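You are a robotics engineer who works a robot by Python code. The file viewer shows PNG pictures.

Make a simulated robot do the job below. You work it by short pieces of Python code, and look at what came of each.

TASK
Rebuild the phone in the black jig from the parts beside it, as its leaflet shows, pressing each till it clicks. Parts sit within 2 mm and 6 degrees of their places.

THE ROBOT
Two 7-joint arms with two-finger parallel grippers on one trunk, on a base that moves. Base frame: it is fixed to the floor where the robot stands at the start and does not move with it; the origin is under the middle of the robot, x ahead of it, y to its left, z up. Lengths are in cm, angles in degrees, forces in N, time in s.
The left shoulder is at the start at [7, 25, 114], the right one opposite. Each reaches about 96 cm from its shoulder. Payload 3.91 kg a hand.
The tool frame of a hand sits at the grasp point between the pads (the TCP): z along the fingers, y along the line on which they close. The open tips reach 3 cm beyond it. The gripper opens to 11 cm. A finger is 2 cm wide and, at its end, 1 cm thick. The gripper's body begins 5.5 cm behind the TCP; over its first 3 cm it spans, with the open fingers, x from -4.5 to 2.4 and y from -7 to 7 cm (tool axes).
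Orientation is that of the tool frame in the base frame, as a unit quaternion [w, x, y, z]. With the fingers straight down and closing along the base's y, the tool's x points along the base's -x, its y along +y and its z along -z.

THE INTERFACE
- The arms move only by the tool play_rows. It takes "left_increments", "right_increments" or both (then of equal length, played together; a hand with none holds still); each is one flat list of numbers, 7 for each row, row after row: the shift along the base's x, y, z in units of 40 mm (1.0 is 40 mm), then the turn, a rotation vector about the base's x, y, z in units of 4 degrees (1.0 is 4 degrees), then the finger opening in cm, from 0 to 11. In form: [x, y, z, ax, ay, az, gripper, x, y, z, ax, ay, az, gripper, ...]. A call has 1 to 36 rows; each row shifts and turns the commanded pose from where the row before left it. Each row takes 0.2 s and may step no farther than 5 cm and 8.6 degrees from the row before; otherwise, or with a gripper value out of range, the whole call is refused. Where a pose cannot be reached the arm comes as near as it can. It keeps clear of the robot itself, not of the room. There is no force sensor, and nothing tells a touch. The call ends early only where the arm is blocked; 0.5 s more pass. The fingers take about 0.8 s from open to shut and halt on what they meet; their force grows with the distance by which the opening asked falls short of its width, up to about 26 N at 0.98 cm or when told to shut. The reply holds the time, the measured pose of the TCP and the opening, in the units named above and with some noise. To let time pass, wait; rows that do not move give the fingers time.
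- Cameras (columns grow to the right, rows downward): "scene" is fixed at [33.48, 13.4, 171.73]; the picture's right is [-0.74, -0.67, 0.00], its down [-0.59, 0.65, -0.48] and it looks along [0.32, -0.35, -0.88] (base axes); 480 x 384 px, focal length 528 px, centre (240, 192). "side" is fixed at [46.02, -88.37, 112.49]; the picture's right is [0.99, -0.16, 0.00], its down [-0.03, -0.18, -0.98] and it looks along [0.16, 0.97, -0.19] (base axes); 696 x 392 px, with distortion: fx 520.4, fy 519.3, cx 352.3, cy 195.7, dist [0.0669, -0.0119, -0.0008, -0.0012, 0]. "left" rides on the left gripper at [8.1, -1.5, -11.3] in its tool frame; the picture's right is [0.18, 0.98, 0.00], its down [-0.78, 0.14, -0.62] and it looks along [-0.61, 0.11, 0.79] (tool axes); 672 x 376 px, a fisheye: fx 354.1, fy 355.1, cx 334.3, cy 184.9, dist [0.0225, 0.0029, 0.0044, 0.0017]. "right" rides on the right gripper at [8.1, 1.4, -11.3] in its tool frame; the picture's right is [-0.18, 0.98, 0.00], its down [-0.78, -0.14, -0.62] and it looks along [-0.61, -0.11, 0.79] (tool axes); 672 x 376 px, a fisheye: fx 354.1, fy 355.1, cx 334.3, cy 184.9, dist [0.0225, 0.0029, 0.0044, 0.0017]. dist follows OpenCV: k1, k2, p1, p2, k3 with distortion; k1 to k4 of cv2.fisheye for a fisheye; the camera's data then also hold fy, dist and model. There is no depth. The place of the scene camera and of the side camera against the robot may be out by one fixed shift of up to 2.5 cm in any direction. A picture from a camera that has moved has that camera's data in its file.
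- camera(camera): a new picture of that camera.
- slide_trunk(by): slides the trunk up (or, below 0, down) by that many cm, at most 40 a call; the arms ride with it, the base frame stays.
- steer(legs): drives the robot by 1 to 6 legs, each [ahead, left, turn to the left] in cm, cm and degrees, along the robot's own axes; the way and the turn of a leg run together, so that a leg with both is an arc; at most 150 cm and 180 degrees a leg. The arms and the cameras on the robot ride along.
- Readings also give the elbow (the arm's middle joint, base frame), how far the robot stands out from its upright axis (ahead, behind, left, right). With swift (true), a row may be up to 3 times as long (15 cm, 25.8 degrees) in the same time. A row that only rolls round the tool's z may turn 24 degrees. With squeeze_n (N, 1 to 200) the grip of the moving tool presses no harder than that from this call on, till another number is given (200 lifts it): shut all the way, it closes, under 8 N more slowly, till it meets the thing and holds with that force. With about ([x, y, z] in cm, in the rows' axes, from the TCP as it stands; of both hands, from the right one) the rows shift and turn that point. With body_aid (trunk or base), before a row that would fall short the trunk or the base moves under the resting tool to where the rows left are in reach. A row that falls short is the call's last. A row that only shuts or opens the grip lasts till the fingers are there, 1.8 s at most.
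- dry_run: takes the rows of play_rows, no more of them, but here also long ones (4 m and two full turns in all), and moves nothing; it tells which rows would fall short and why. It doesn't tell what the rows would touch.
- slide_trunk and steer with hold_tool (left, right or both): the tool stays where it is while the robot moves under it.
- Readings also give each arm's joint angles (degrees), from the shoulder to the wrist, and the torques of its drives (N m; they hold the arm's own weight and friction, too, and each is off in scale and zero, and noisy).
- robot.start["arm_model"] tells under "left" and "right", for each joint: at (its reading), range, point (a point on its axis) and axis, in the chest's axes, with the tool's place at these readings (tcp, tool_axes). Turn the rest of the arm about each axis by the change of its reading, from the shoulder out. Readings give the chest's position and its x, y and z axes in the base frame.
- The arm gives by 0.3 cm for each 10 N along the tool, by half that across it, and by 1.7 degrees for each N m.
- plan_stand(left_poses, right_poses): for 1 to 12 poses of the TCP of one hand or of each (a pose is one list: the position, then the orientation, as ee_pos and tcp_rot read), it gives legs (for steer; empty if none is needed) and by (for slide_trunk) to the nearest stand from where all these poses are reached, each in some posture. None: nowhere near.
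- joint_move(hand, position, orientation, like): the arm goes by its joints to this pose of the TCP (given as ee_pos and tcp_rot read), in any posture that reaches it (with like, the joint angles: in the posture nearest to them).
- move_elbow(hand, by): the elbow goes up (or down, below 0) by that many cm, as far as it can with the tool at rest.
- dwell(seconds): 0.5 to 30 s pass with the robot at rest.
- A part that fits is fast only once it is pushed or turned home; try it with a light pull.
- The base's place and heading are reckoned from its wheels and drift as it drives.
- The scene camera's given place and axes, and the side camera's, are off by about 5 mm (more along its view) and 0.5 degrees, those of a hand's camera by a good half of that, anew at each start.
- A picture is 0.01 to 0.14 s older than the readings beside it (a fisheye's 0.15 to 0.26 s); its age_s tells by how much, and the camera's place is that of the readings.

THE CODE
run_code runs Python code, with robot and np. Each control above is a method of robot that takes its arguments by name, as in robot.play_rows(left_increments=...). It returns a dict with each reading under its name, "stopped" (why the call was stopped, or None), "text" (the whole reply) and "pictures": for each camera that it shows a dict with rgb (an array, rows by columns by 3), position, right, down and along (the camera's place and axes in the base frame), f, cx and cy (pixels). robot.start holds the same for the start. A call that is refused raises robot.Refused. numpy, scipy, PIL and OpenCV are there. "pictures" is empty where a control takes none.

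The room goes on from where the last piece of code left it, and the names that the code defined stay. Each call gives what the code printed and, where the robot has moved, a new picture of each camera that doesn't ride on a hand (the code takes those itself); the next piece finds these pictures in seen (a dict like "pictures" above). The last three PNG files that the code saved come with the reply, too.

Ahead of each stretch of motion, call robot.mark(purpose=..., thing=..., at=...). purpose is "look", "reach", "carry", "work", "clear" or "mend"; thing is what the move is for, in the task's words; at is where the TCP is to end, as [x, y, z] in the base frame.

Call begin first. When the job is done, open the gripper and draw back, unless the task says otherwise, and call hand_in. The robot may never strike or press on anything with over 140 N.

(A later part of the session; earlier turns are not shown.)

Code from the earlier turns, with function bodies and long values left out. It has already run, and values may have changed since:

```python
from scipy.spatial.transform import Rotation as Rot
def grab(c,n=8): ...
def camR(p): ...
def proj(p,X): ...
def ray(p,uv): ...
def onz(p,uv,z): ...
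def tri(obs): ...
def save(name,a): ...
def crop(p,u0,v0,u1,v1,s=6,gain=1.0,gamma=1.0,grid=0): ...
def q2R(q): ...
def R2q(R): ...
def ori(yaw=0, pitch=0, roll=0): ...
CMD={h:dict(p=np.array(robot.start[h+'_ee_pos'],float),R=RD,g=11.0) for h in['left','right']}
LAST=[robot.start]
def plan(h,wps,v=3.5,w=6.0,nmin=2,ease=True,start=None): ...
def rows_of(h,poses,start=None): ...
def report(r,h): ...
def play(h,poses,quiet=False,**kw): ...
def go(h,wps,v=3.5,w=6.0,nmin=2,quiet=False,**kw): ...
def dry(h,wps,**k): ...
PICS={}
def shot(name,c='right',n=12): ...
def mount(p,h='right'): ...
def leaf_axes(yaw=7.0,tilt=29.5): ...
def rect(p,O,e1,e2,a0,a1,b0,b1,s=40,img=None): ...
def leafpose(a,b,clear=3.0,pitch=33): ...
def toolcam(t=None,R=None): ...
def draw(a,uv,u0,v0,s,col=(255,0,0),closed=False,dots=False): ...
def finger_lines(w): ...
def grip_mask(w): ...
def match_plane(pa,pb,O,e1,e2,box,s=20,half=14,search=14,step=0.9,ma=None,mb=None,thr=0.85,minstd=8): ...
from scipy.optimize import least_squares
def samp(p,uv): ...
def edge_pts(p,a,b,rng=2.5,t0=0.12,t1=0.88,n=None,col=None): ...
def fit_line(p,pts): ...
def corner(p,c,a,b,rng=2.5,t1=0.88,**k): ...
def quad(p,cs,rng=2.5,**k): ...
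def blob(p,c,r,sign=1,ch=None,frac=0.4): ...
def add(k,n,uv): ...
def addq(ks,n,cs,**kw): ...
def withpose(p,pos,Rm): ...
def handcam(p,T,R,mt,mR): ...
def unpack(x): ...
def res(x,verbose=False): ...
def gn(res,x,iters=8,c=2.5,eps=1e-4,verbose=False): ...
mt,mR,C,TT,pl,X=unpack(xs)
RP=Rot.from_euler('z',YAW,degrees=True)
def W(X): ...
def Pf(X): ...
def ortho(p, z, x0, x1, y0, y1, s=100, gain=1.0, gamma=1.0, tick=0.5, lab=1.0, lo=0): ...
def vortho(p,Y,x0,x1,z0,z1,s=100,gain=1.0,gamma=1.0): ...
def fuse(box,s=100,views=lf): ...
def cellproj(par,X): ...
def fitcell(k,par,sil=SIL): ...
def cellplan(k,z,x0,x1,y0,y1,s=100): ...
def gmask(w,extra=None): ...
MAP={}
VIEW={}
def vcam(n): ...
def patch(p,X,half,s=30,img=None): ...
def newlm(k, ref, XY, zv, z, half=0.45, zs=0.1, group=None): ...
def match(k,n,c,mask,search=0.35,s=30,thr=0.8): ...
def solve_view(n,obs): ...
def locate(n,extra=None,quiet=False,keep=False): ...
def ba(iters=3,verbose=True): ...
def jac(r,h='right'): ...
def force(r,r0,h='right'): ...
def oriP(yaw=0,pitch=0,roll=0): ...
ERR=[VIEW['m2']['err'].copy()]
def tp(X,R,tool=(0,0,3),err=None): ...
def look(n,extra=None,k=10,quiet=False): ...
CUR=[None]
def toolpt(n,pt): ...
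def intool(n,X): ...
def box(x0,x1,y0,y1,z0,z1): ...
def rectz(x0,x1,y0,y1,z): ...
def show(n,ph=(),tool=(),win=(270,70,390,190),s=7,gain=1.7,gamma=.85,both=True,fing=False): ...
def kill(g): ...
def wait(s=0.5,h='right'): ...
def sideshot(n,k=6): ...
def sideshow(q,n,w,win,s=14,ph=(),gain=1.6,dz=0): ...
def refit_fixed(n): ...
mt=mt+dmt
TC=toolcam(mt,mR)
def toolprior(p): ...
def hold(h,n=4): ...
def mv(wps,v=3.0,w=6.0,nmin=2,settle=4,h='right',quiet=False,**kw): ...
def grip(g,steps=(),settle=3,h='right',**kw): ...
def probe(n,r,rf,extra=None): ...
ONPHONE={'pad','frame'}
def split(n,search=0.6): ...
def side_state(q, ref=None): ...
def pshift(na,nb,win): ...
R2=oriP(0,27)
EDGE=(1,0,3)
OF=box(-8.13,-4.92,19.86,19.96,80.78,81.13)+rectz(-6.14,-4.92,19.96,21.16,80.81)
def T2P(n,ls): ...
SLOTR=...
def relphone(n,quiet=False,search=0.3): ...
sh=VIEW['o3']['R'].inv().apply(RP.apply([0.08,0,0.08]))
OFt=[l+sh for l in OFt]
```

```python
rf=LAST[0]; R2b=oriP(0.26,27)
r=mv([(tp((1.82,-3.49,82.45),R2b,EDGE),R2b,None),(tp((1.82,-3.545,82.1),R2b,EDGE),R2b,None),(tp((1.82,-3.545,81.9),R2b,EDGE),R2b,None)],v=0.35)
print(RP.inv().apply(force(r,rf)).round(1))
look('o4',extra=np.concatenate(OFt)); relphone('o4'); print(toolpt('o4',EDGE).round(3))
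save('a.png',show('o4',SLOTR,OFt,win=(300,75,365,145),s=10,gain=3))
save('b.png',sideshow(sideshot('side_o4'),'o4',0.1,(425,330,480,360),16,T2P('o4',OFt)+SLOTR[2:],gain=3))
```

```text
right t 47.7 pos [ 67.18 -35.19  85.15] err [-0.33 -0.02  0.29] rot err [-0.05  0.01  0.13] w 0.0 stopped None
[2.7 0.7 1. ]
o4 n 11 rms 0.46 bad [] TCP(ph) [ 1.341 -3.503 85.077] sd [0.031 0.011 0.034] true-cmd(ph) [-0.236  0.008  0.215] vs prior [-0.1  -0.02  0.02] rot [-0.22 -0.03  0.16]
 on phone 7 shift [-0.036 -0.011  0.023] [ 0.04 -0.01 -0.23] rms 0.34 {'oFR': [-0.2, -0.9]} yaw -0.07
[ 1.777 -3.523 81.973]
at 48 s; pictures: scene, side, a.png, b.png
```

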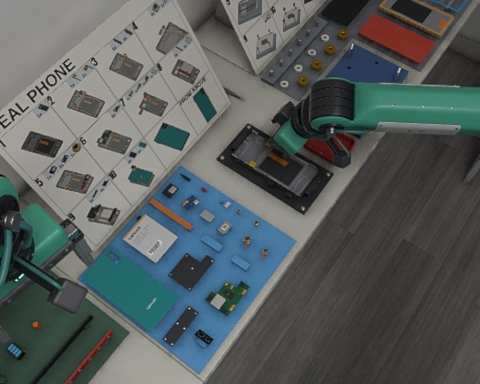

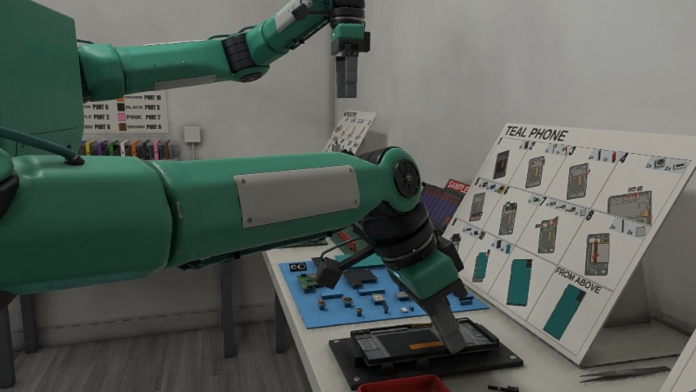

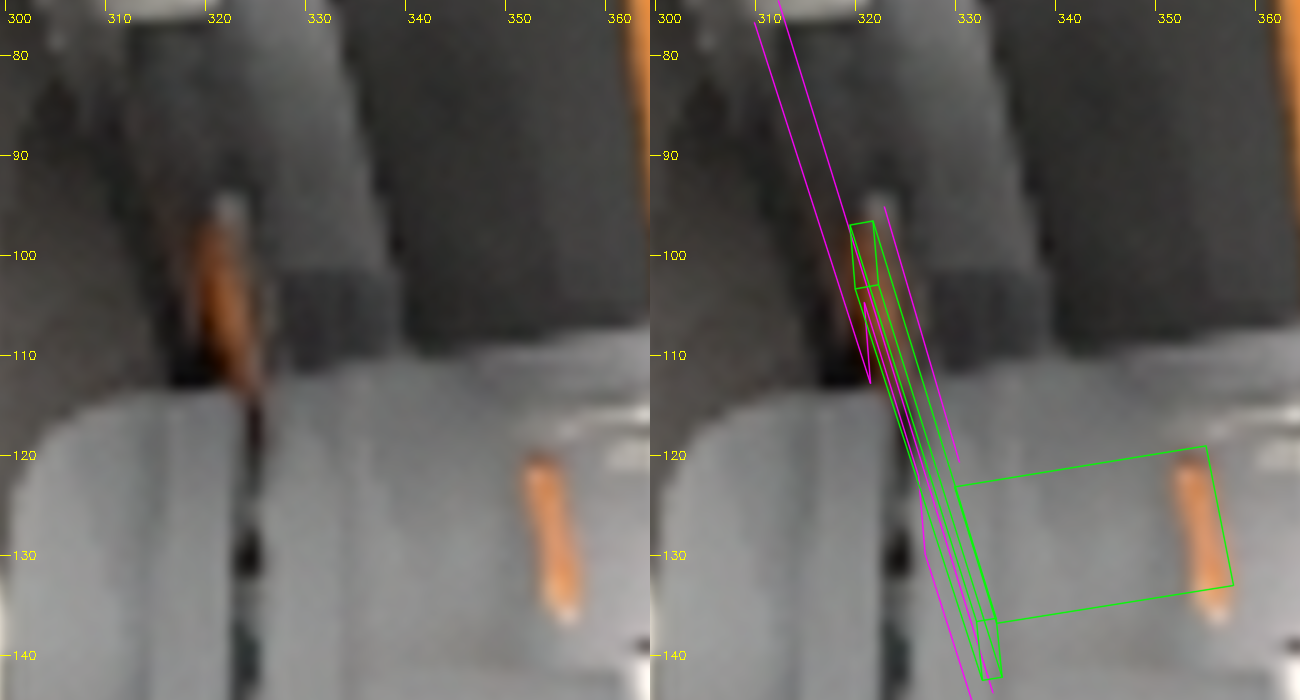

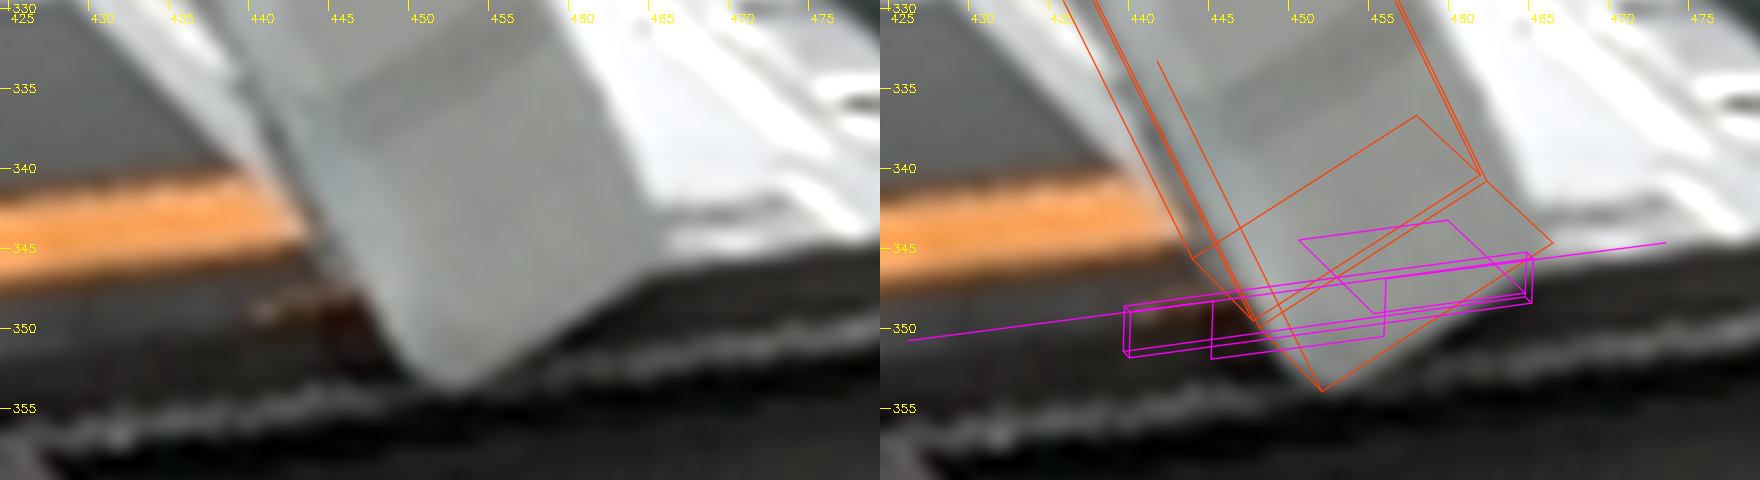

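```python
rf=LAST[0]
c=CMD['right']; r=mv([(c['p']+RP.apply([0,-0.015,-0.11]),None,None)],v=0.2)
print(RP.inv().apply(force(r,rf)).round(1))
look('o5',extra=np.concatenate(OFt)); relphone('o5'); print(toolpt('o5',EDGE).round(3))
q=sideshot('side_o5'); print(side_state(q))
save('a.png',show('o5',SLOTR,OFt,win=(300,75,365,145),s=10,gain=3))
```

```text
right t 49.0 pos [ 67.19 -35.18  85.14] err [-0.32  0.    0.39] rot err [-0.15 -0.13  0.11] w 0.0 stopped None
[-1.3 -0.4  2.6]
o5 n 11 rms 0.39 bad [] TCP(ph) [ 1.337 -3.503 85.052] sd [0.028 0.011 0.03 ] true-cmd(ph) [-0.24   0.023  0.3  ] vs prior [-0.12 -0.02  0.  ] rot [-0.2  -0.13  0.15]
 on phone 7 shift [-0.019 -0.007  0.011] [ 0.01 -0.   -0.18] rms 0.33 {} yaw -0.03
[ 1.795 -3.519 81.937]
{'Lnear': 0.023, 'Lmid': 0.032, 'Lfar': 0.059, 'Rnear': -0.018, 'Rfar': 0.01, 'matedge': 0.0}
at 49 s; pictures: scene, side, a.png
```

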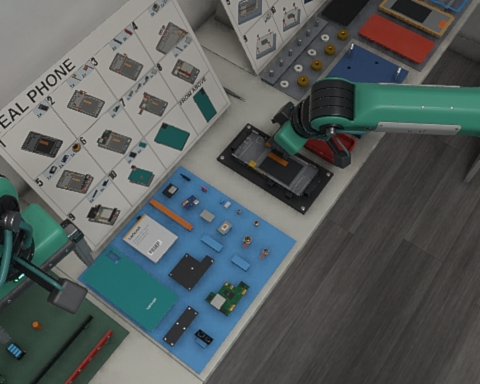

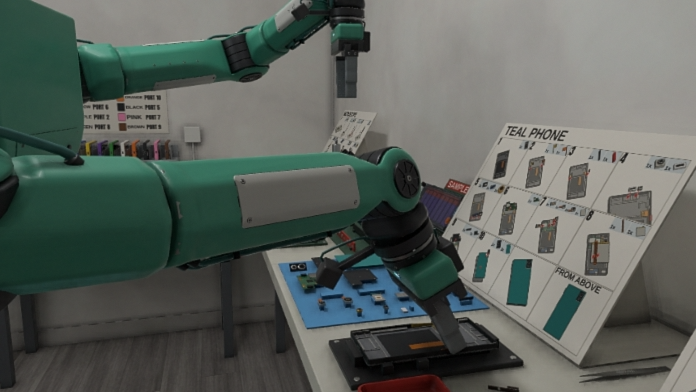

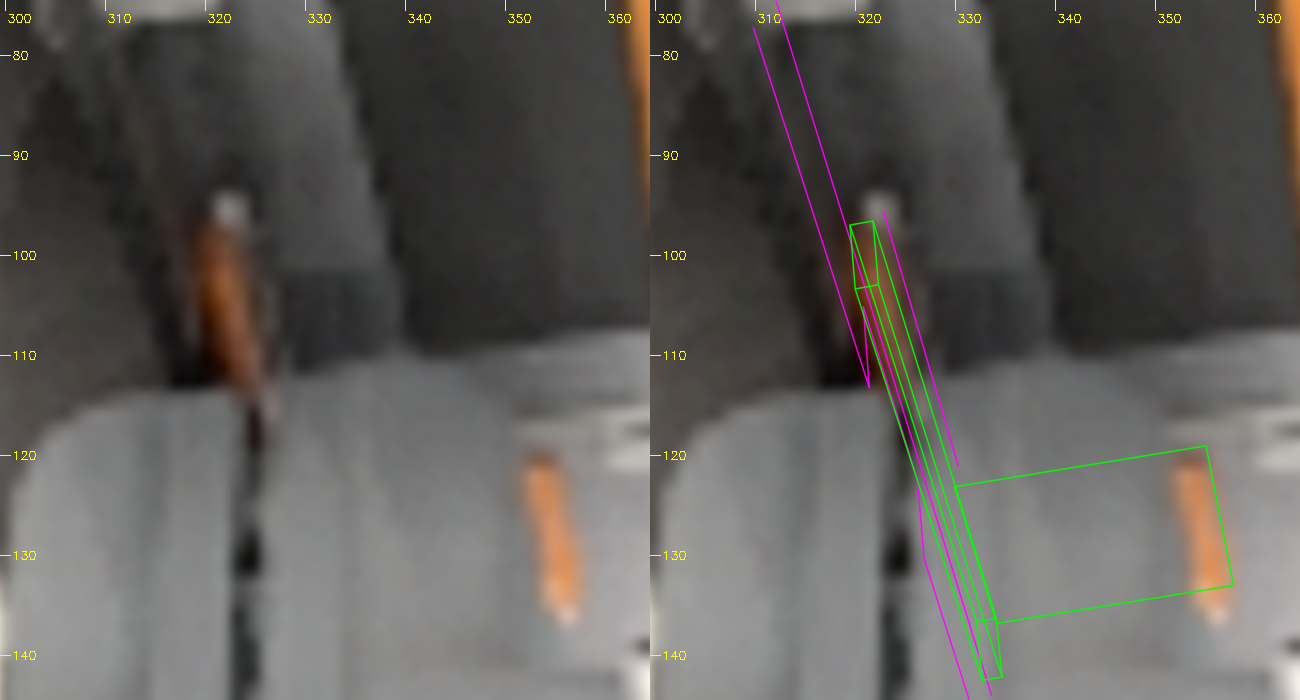

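```python
ERR[0]=VIEW['o3']['err'].copy()
c=CMD['right']
robot.mark(purpose='work',thing='press both flexes home',at=list(tp((1.85,0,82.1),R2b,EDGE)))
play('right',[(c['p']+[0,0,.1],c['R'],0.4),(c['p']+[0,0,.15],c['R'],0.8),(c['p']+[0,0,.15],c['R'],0.8)],quiet=True)
mv([(tp((1.82,-3.545,83.0),R2b,EDGE),R2b,0.9,0.8),(tp((1.85,0,83.0),R2b,EDGE),R2b,6.25,1.0)])
look('o6'); relphone('o6'); print(toolpt('o6',EDGE).round(3))
q=sideshot('side_o6'); print(side_state(q))
save('a.png',ortho(vcam('o6'),81.75,-1.5,6.5,-4.8,4.8,150,2.5,.85))
save('b.png',crop(q,395,305,480,360,14,2.5,grid=10))
```

```text
right t 52.4 pos [ 66.83 -31.69  86.24] err [-0.32 -0.05  0.28] rot err [0.28 0.03 0.21] w 6.28 stopped None
o6 n 15 rms 0.39 bad [] TCP(ph) [ 1.3840e+00 -6.5000e-02  8.6059e+01] sd [0.019 0.009 0.017] true-cmd(ph) [-0.223 -0.099  0.096] vs prior [-0.06 -0.07 -0.05] rot [0.1  0.16 0.16]
 on phone 10 shift [-0.035  0.005  0.029] [0.01 0.02 0.05] rms 0.81 {'rA': [3.2, -0.8]} yaw 0.21
[ 1.8110e+00 -4.9000e-02  8.2959e+01]
{'Lnear': 0.009, 'Lmid': 0.011, 'Lfar': 0.015, 'Rnear': 0.016, 'Rfar': 0.022, 'matedge': 0.001}
at 52 s; pictures: scene, side, a.png, b.png
```

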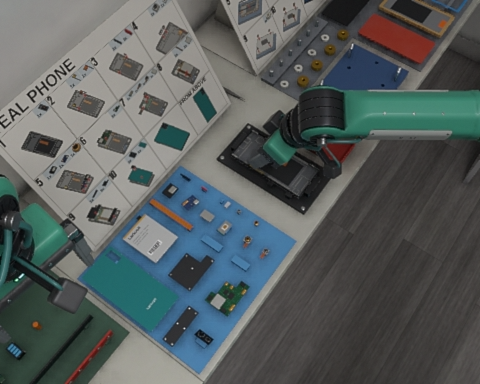

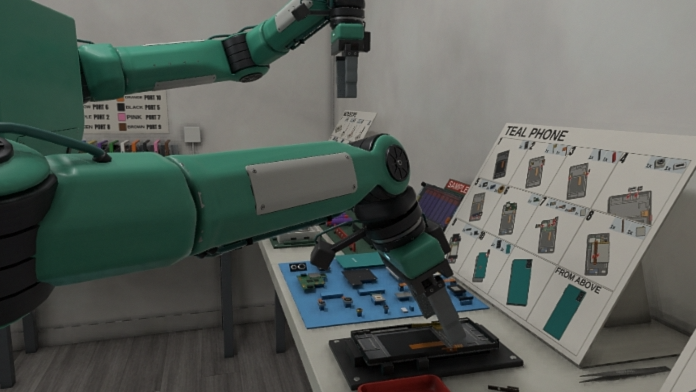

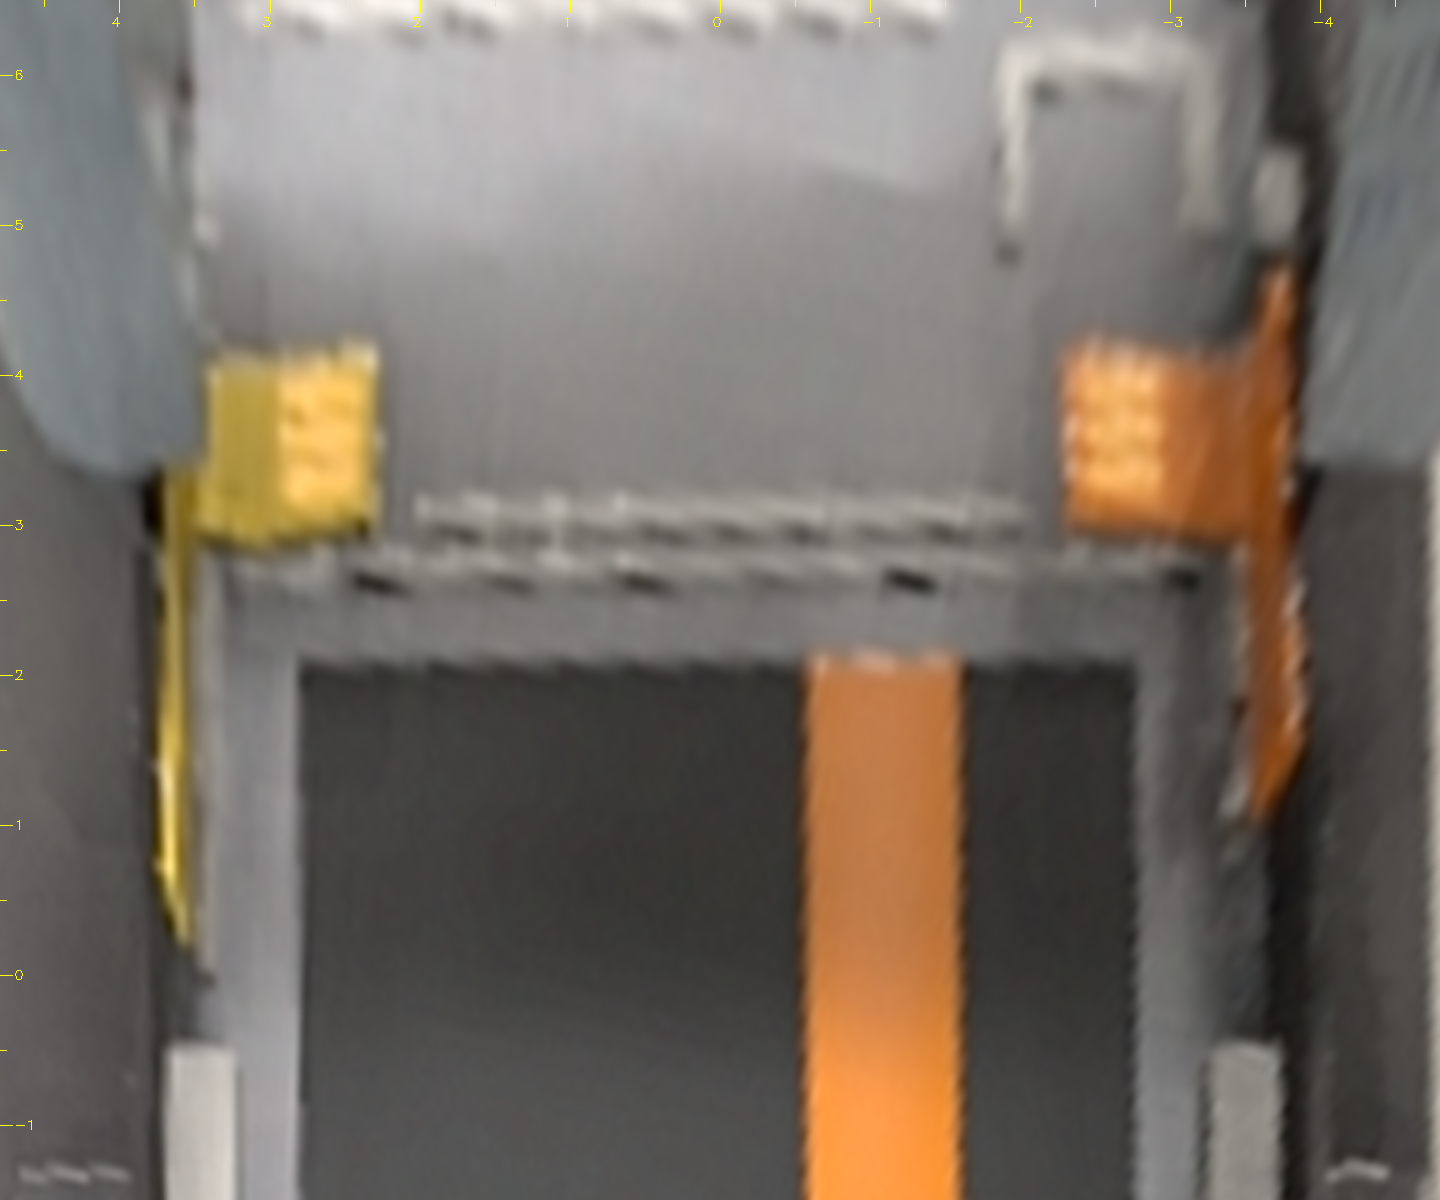

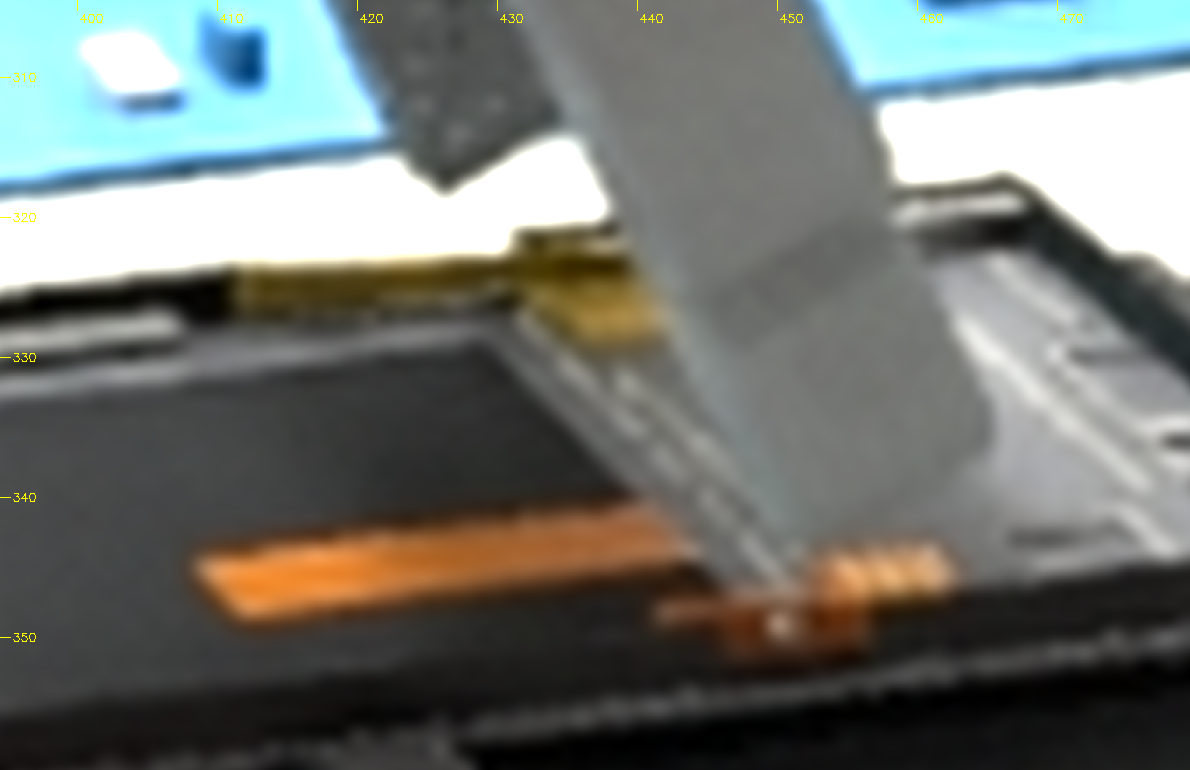

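```python
rf=LAST[0]; R2=oriP(-0.2,27); E0=ERR[0].copy()
def pstep(n,X,R,tool=(0,0,3),v=0.2,err=None,extra=None,rel=True):
    r=mv([(tp(X,R,tool,err=E0 if err is None else err),R,None)],v=v,quiet=True)
    look(n,k=6,quiet=True,extra=extra)
    if rel: relphone(n,quiet=True)
    print(n,'cmd',np.round(X,2),'F',RP.inv().apply(force(r,rf)).round(1),'pt',toolpt(n,tool).round(3),'read gave',RP.inv().apply(np.array(r['right_ee_pos'])-CMD['right']['p']-np.array(rf['right_ee_pos'])+rfp).round(2),'w',r['right_width'],r['stopped'])
    ERR[0]=E0.copy(); return r
rfp=CMD['right']['p'].copy()
pstep('o7',(1.85,0,81.95),R2,EDGE,v=0.3)
q=sideshot('side_o7'); print(side_state(q))
save('a.png',np.vstack([ortho(vcam(n),81.75,-0.5,5,-4.5,4.5,130,2.5,.85) for n in('o6','o7')]))
```

```text
o7 cmd [ 1.85  0.   81.95] F [-1.5 -1.3  2.3] pt [1.8760e+00 7.2000e-02 8.2094e+01] read gave [0.13 0.   0.06] w 6.29 None
{'Lnear': 0.004, 'Lmid': 0.006, 'Lfar': 0.006, 'Rnear': 0.013, 'Rfar': 0.017, 'matedge': 0.001}
at 55 s; pictures: scene, side, a.png
```

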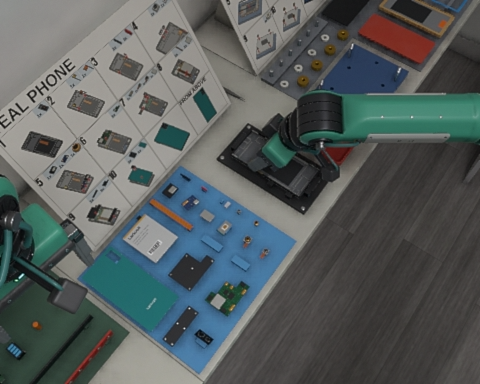

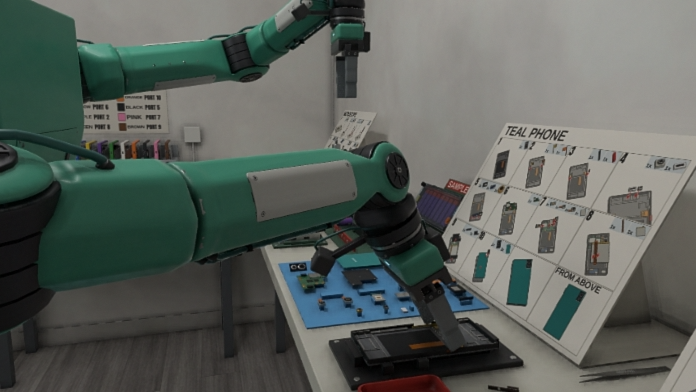

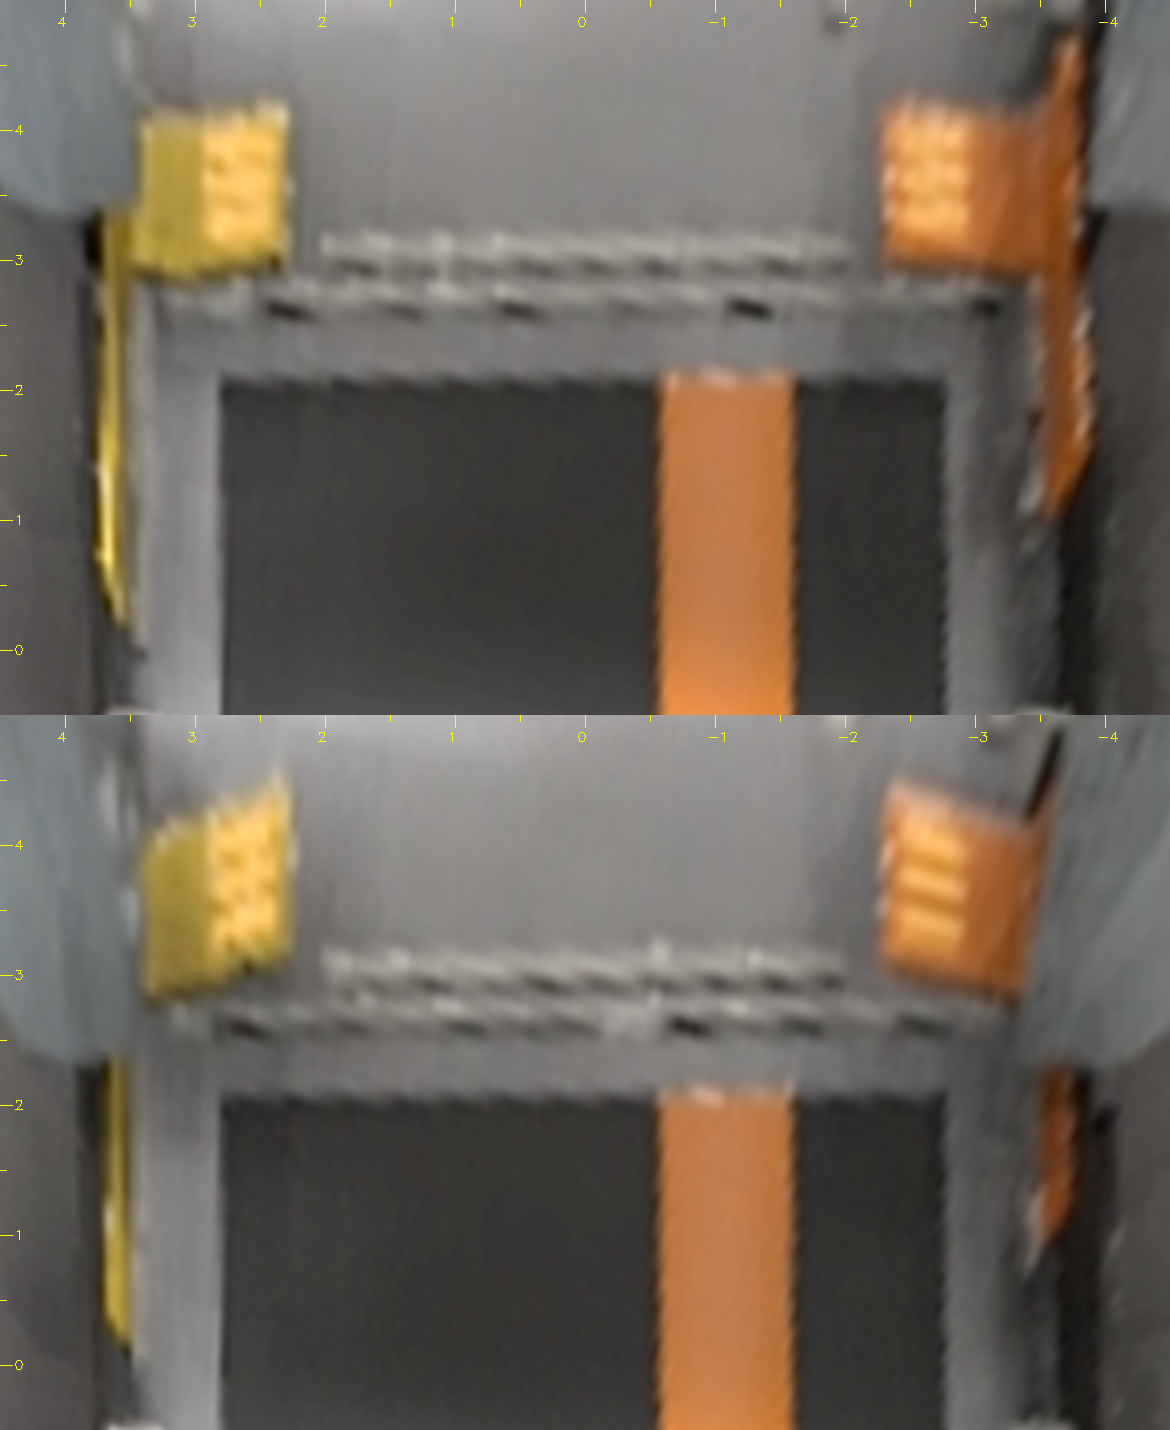

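```python
mv([(tp((1.95,0,82.85),R2,EDGE,E0),R2,None,0.8),(tp((3.15,0,82.75),R2,EDGE,E0),R2,4.3,0.5)],quiet=True)
look('o8'); relphone('o8'); print(toolpt('o8',EDGE).round(3)); E0=ERR[0].copy(); rf=LAST[0]; rfp=CMD['right']['p'].copy()
save('a.png',np.vstack([ortho(vcam(n),81.75,-0.5,5,-4.5,4.5,130,2.5,.85) for n in('o8',)]))
c=vcam('o8'); a=crop(c,240,80,420,150,8,2.5,.85,grid=10)
for l in finger_lines(4.5): draw(a,proj(TC,l),240,80,8,(255,60,0))
save('b.png',a)
```

```text
o8 n 11 rms 0.37 bad ['shNRc'] TCP(ph) [ 2.656  0.101 85.859] sd [0.018 0.009 0.019] true-cmd(ph) [-0.281  0.006  0.107] vs prior [-0.12  0.02 -0.01] rot [0.03 0.34 0.09]
 on phone 7 shift [-0.017  0.004  0.017] [0.01 0.01 0.04] rms 0.29 {} yaw 0.14
[ 3.091  0.109 82.746]
at 57 s; pictures: scene, side, a.png, b.png
```

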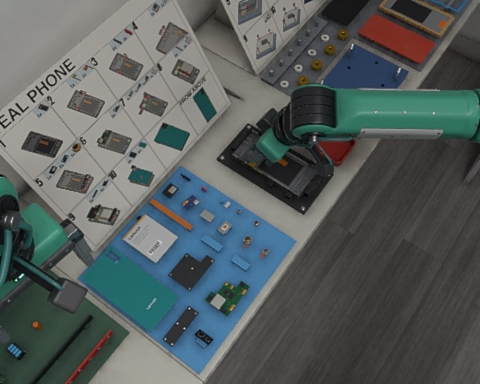

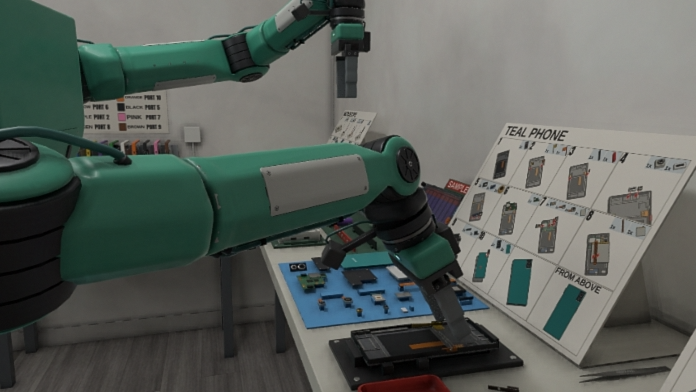

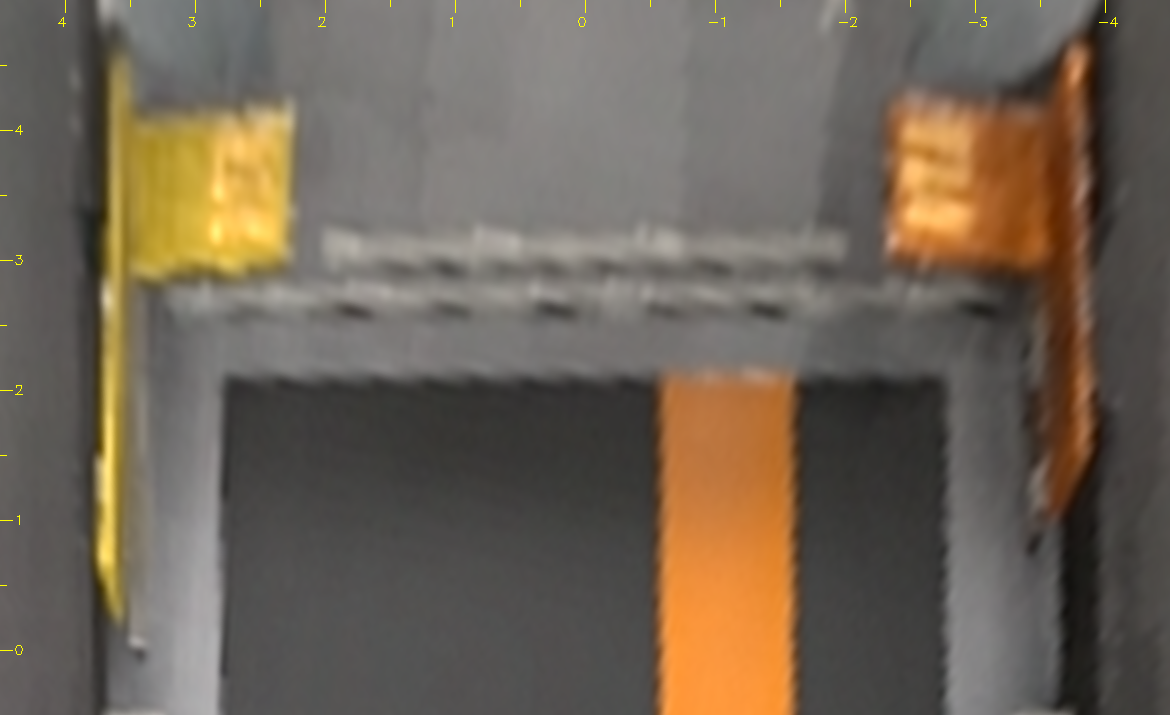

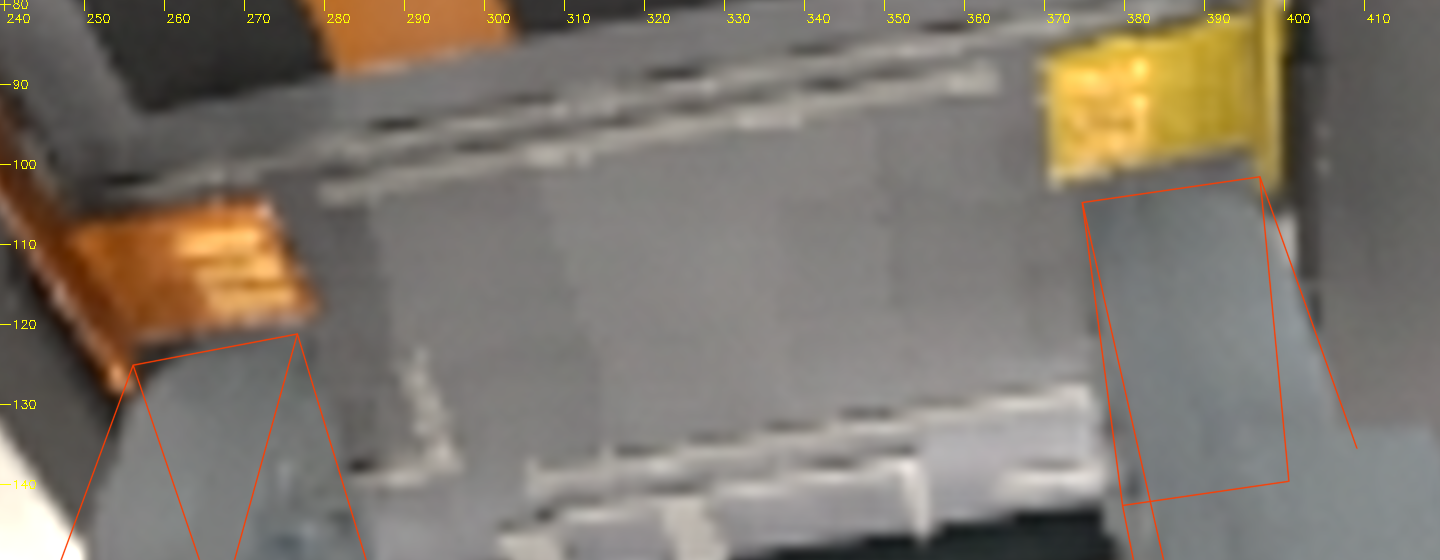

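```python
mv([(tp((3.2,0,82.3),R2,EDGE,E0),R2,None)],v=0.4,settle=0,quiet=True)
pstep('o9',(3.2,0,81.5),R2,EDGE,v=0.25)
q=sideshot('side_o9'); print(side_state(q))
save('a.png',np.vstack([ortho(vcam(n),81.75,-0.5,5,-4.5,4.5,130,2.5,.85) for n in('o9',)]))
save('b.png',np.vstack([vortho(PICS[n],3.55,-2,6,81.2,82.8,150,2,.8) for n in('side_o6','side_o9')]))
```

```text
o9 cmd [ 3.2  0.  81.5] F [-0.1 -0.7  3.1] pt [ 3.2250e+00 -5.0000e-02  8.1772e+01] read gave [0.1  0.   0.15] w 4.29 None
{'Lnear': 0.006, 'Lmid': 0.009, 'Lfar': 0.034, 'Rnear': 0.013, 'Rfar': 0.027, 'matedge': 0.0}
at 60 s; pictures: scene, side, a.png, b.png
```

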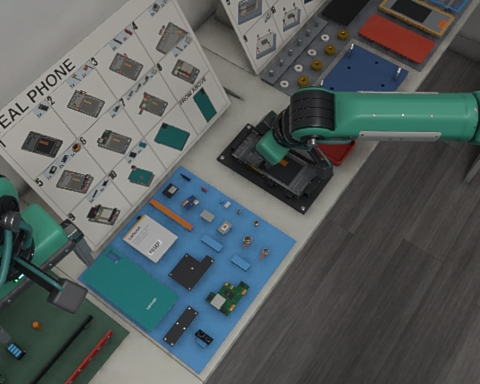

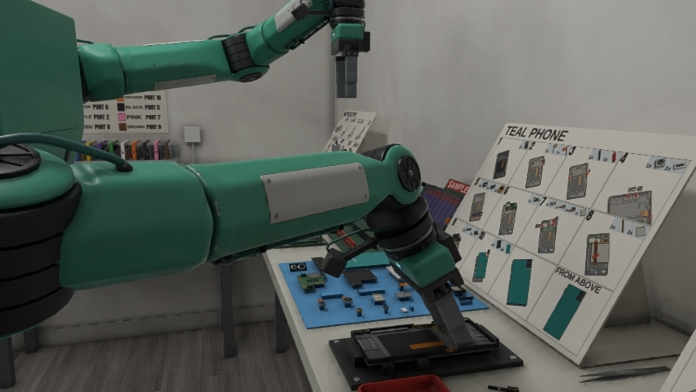

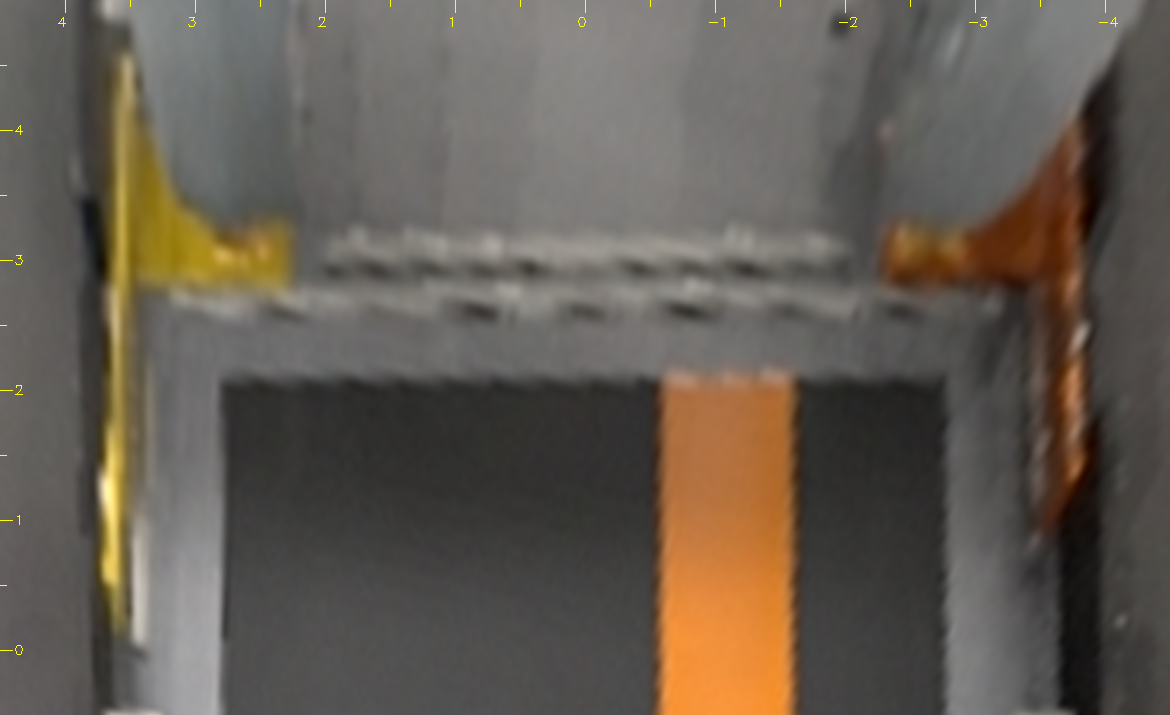

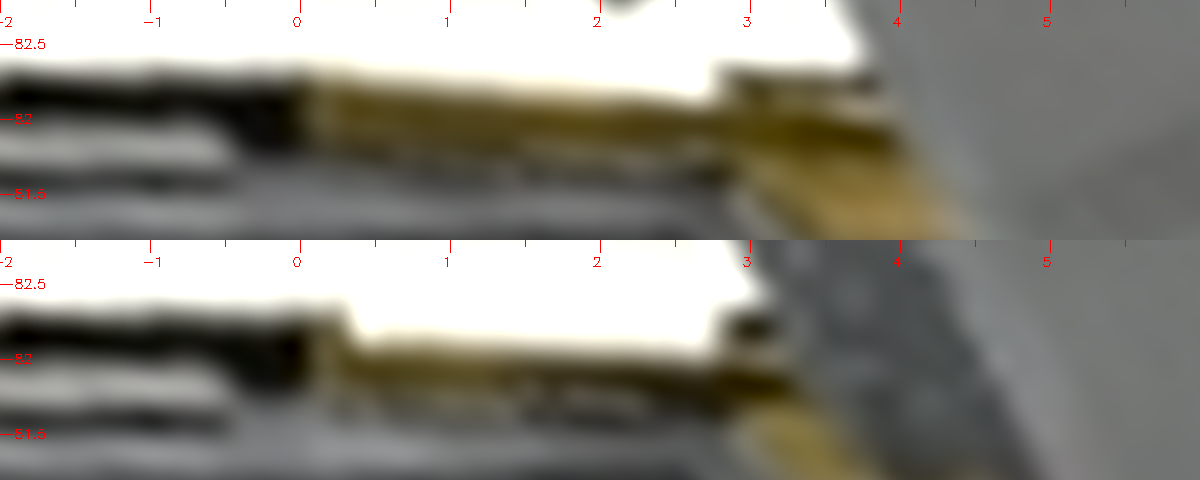

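```python
pstep('o10',(3.2,0,81.22),R2,EDGE,v=0.2)
robot.mark(purpose='clear',thing='both flexes',at=list(tp((3.3,0,83.3),R2,EDGE,E0)))
mv([(tp((3.3,0,83.3),R2,EDGE,E0),R2,None)],v=0.8,quiet=True)
look('o11'); relphone('o11')
q=sideshot('side_o11'); print(side_state(q))
save('a.png',np.vstack([ortho(vcam(n),81.75,-0.5,5,-4.5,4.5,130,2.5,.85) for n in('o11',)]))
save('b.png',np.vstack([vortho(PICS[n],Y,-2,6,81.2,82.8,130,2,.8) for Y in(3.55,-3.55) for n in('side_o6','side_o11')]))
```

```text
o10 cmd [ 3.2   0.   81.22] F [-2.8 -1.1  8.9] pt [ 3.2270e+00 -4.1000e-02  8.1757e+01] read gave [0.08 0.   0.41] w 4.29 None
o11 n 11 rms 0.37 bad ['shNRc', 'rE'] TCP(ph) [ 2.9200e+00 -3.5000e-02  8.6463e+01] sd [0.023 0.01  0.019] true-cmd(ph) [-0.207 -0.026  0.16 ] vs prior [-0.13 -0.05 -0.02] rot [0.11 0.2  0.16]
 on phone 8 shift [-0.013 -0.004  0.011] [ 0.01  0.01 -0.07] rms 0.65 {'rE': [1.0, 2.0]} yaw 0.09
{'Lnear': 0.009, 'Lmid': 0.013, 'Lfar': 0.013, 'Rnear': 0.016, 'Rfar': 0.021, 'matedge': 0.001}
at 64 s; pictures: scene, side, a.png, b.png
```

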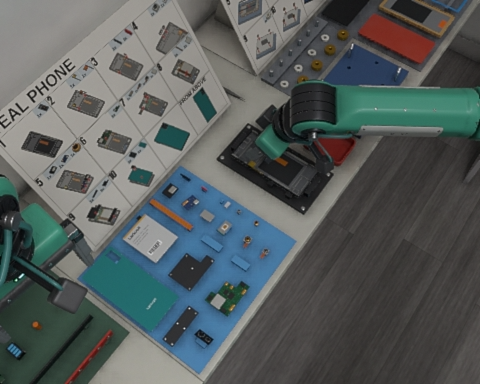

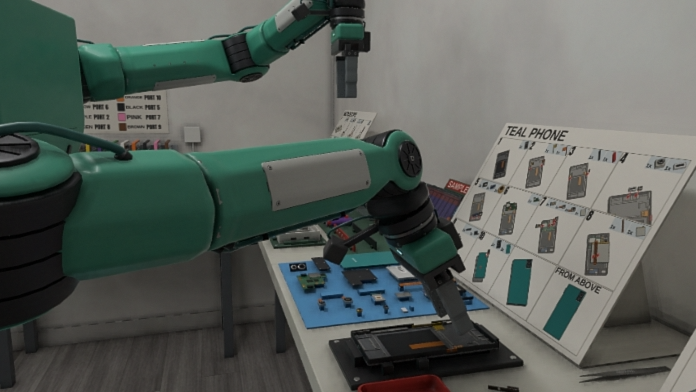

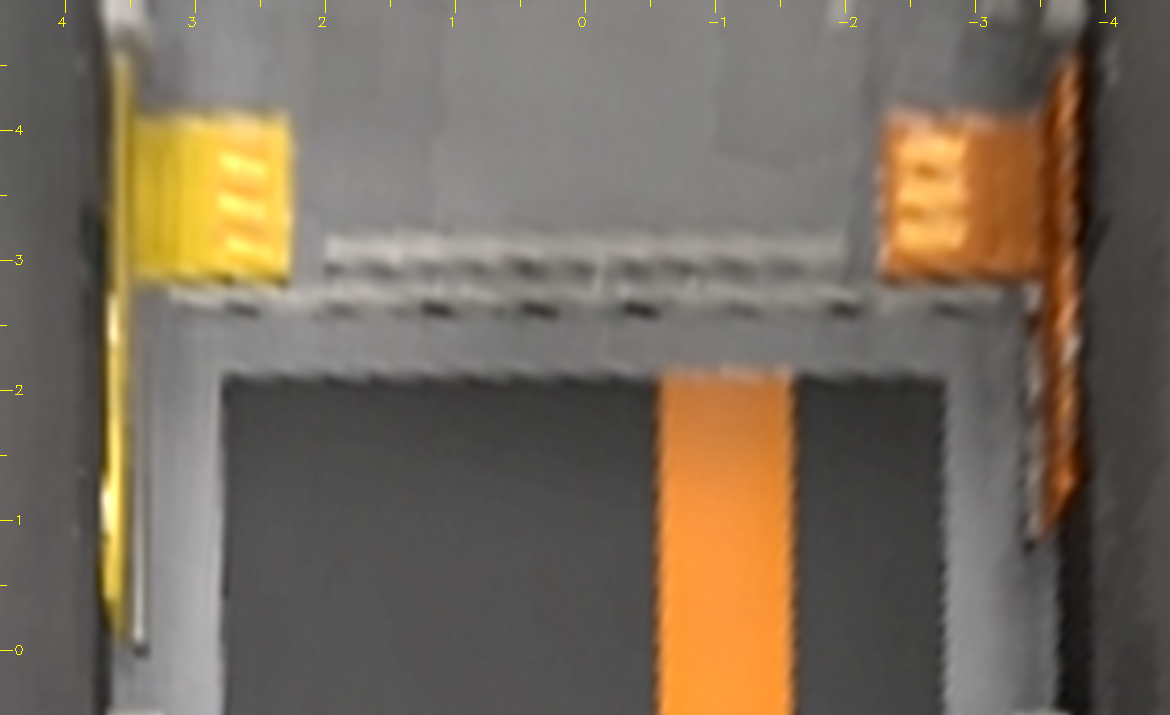

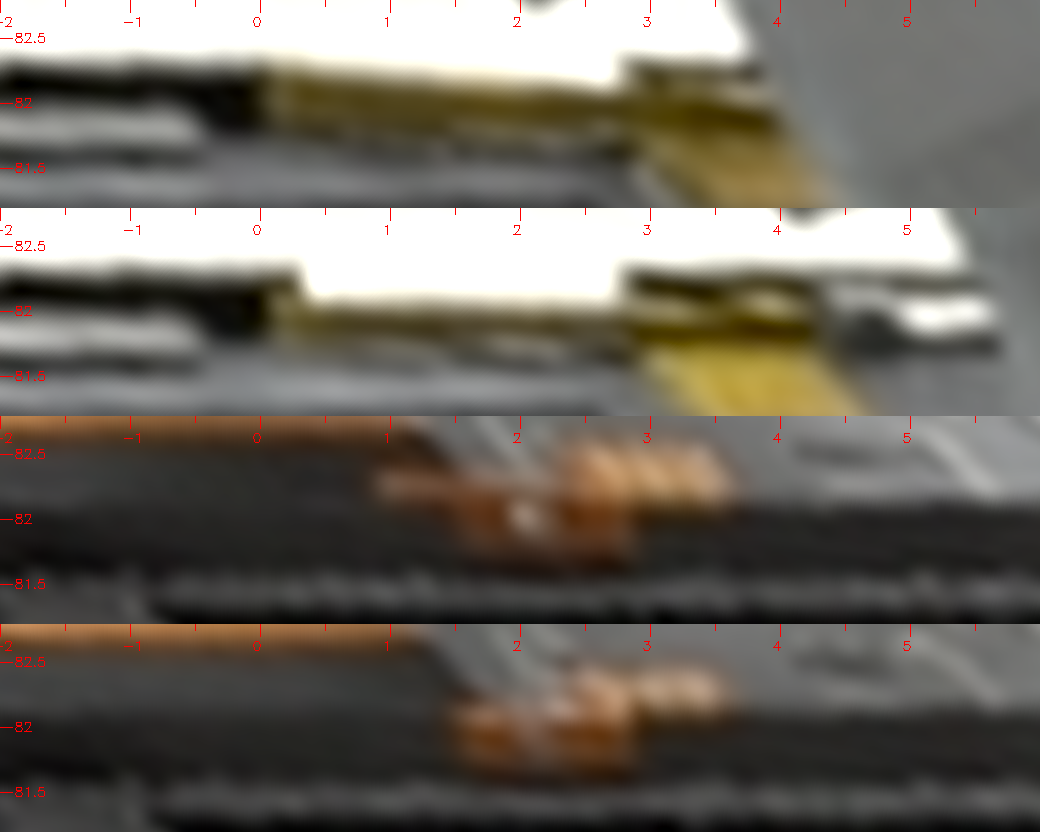

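```python
newlm('yT','o11',(3.45,2.55),81.75,81.71,0.62,zs=.02,group='inY'); newlm('oT','o11',(3.45,-2.6),81.75,81.71,0.62,zs=.02,group='inO'); ONPHONE|={'inY','inO'}
for k in('yT','oT'): MAP[k]['alive']=False
R=oriP(); ERR[0]=VIEW['y3']['err'].copy()
robot.mark(purpose='reach',thing='black volume key',at=list(tp((12.5,12.65,81.1),R)))
mv([(tp((5,3.5,84.2),oriP(0,20),EDGE),oriP(0,20),3.0),(tp((12.2,12,83.2),R),R,1.1),(tp((12.5,12.65,82.0),R),R,1.1,1.5)])
look('k1'); print(toolpt('k1',(0,0,3)).round(3))
BK=box(11.3,13.7,12.55,12.82,80.78,81.17)
save('a.png',show('k1',BK,win=(295,75,365,160),s=10,gain=2.5))
save('b.png',np.hstack([ortho(vcam(n),81.17,10.5,14.5,11.8,13.6,170,2.5,.85) for n in('k1','m1','lf910')]))
```

```text
right t 66.5 pos [ 76.57 -17.93  85.16] err [-0.31  0.05  0.25] rot err [-0.35  0.1   0.1 ] w 1.12 stopped None
k1 n 8 rms 0.46 bad ['qL'] TCP(ph) [12.504 12.693 84.994] sd [0.015 0.013 0.02 ] true-cmd(ph) [-0.25   0.127  0.088] vs prior [ 0.02  0.06 -0.05] rot [-0.33  0.    0.11]
[12.502 12.676 81.994]
at 67 s; pictures: scene, side, a.png, b.png
```

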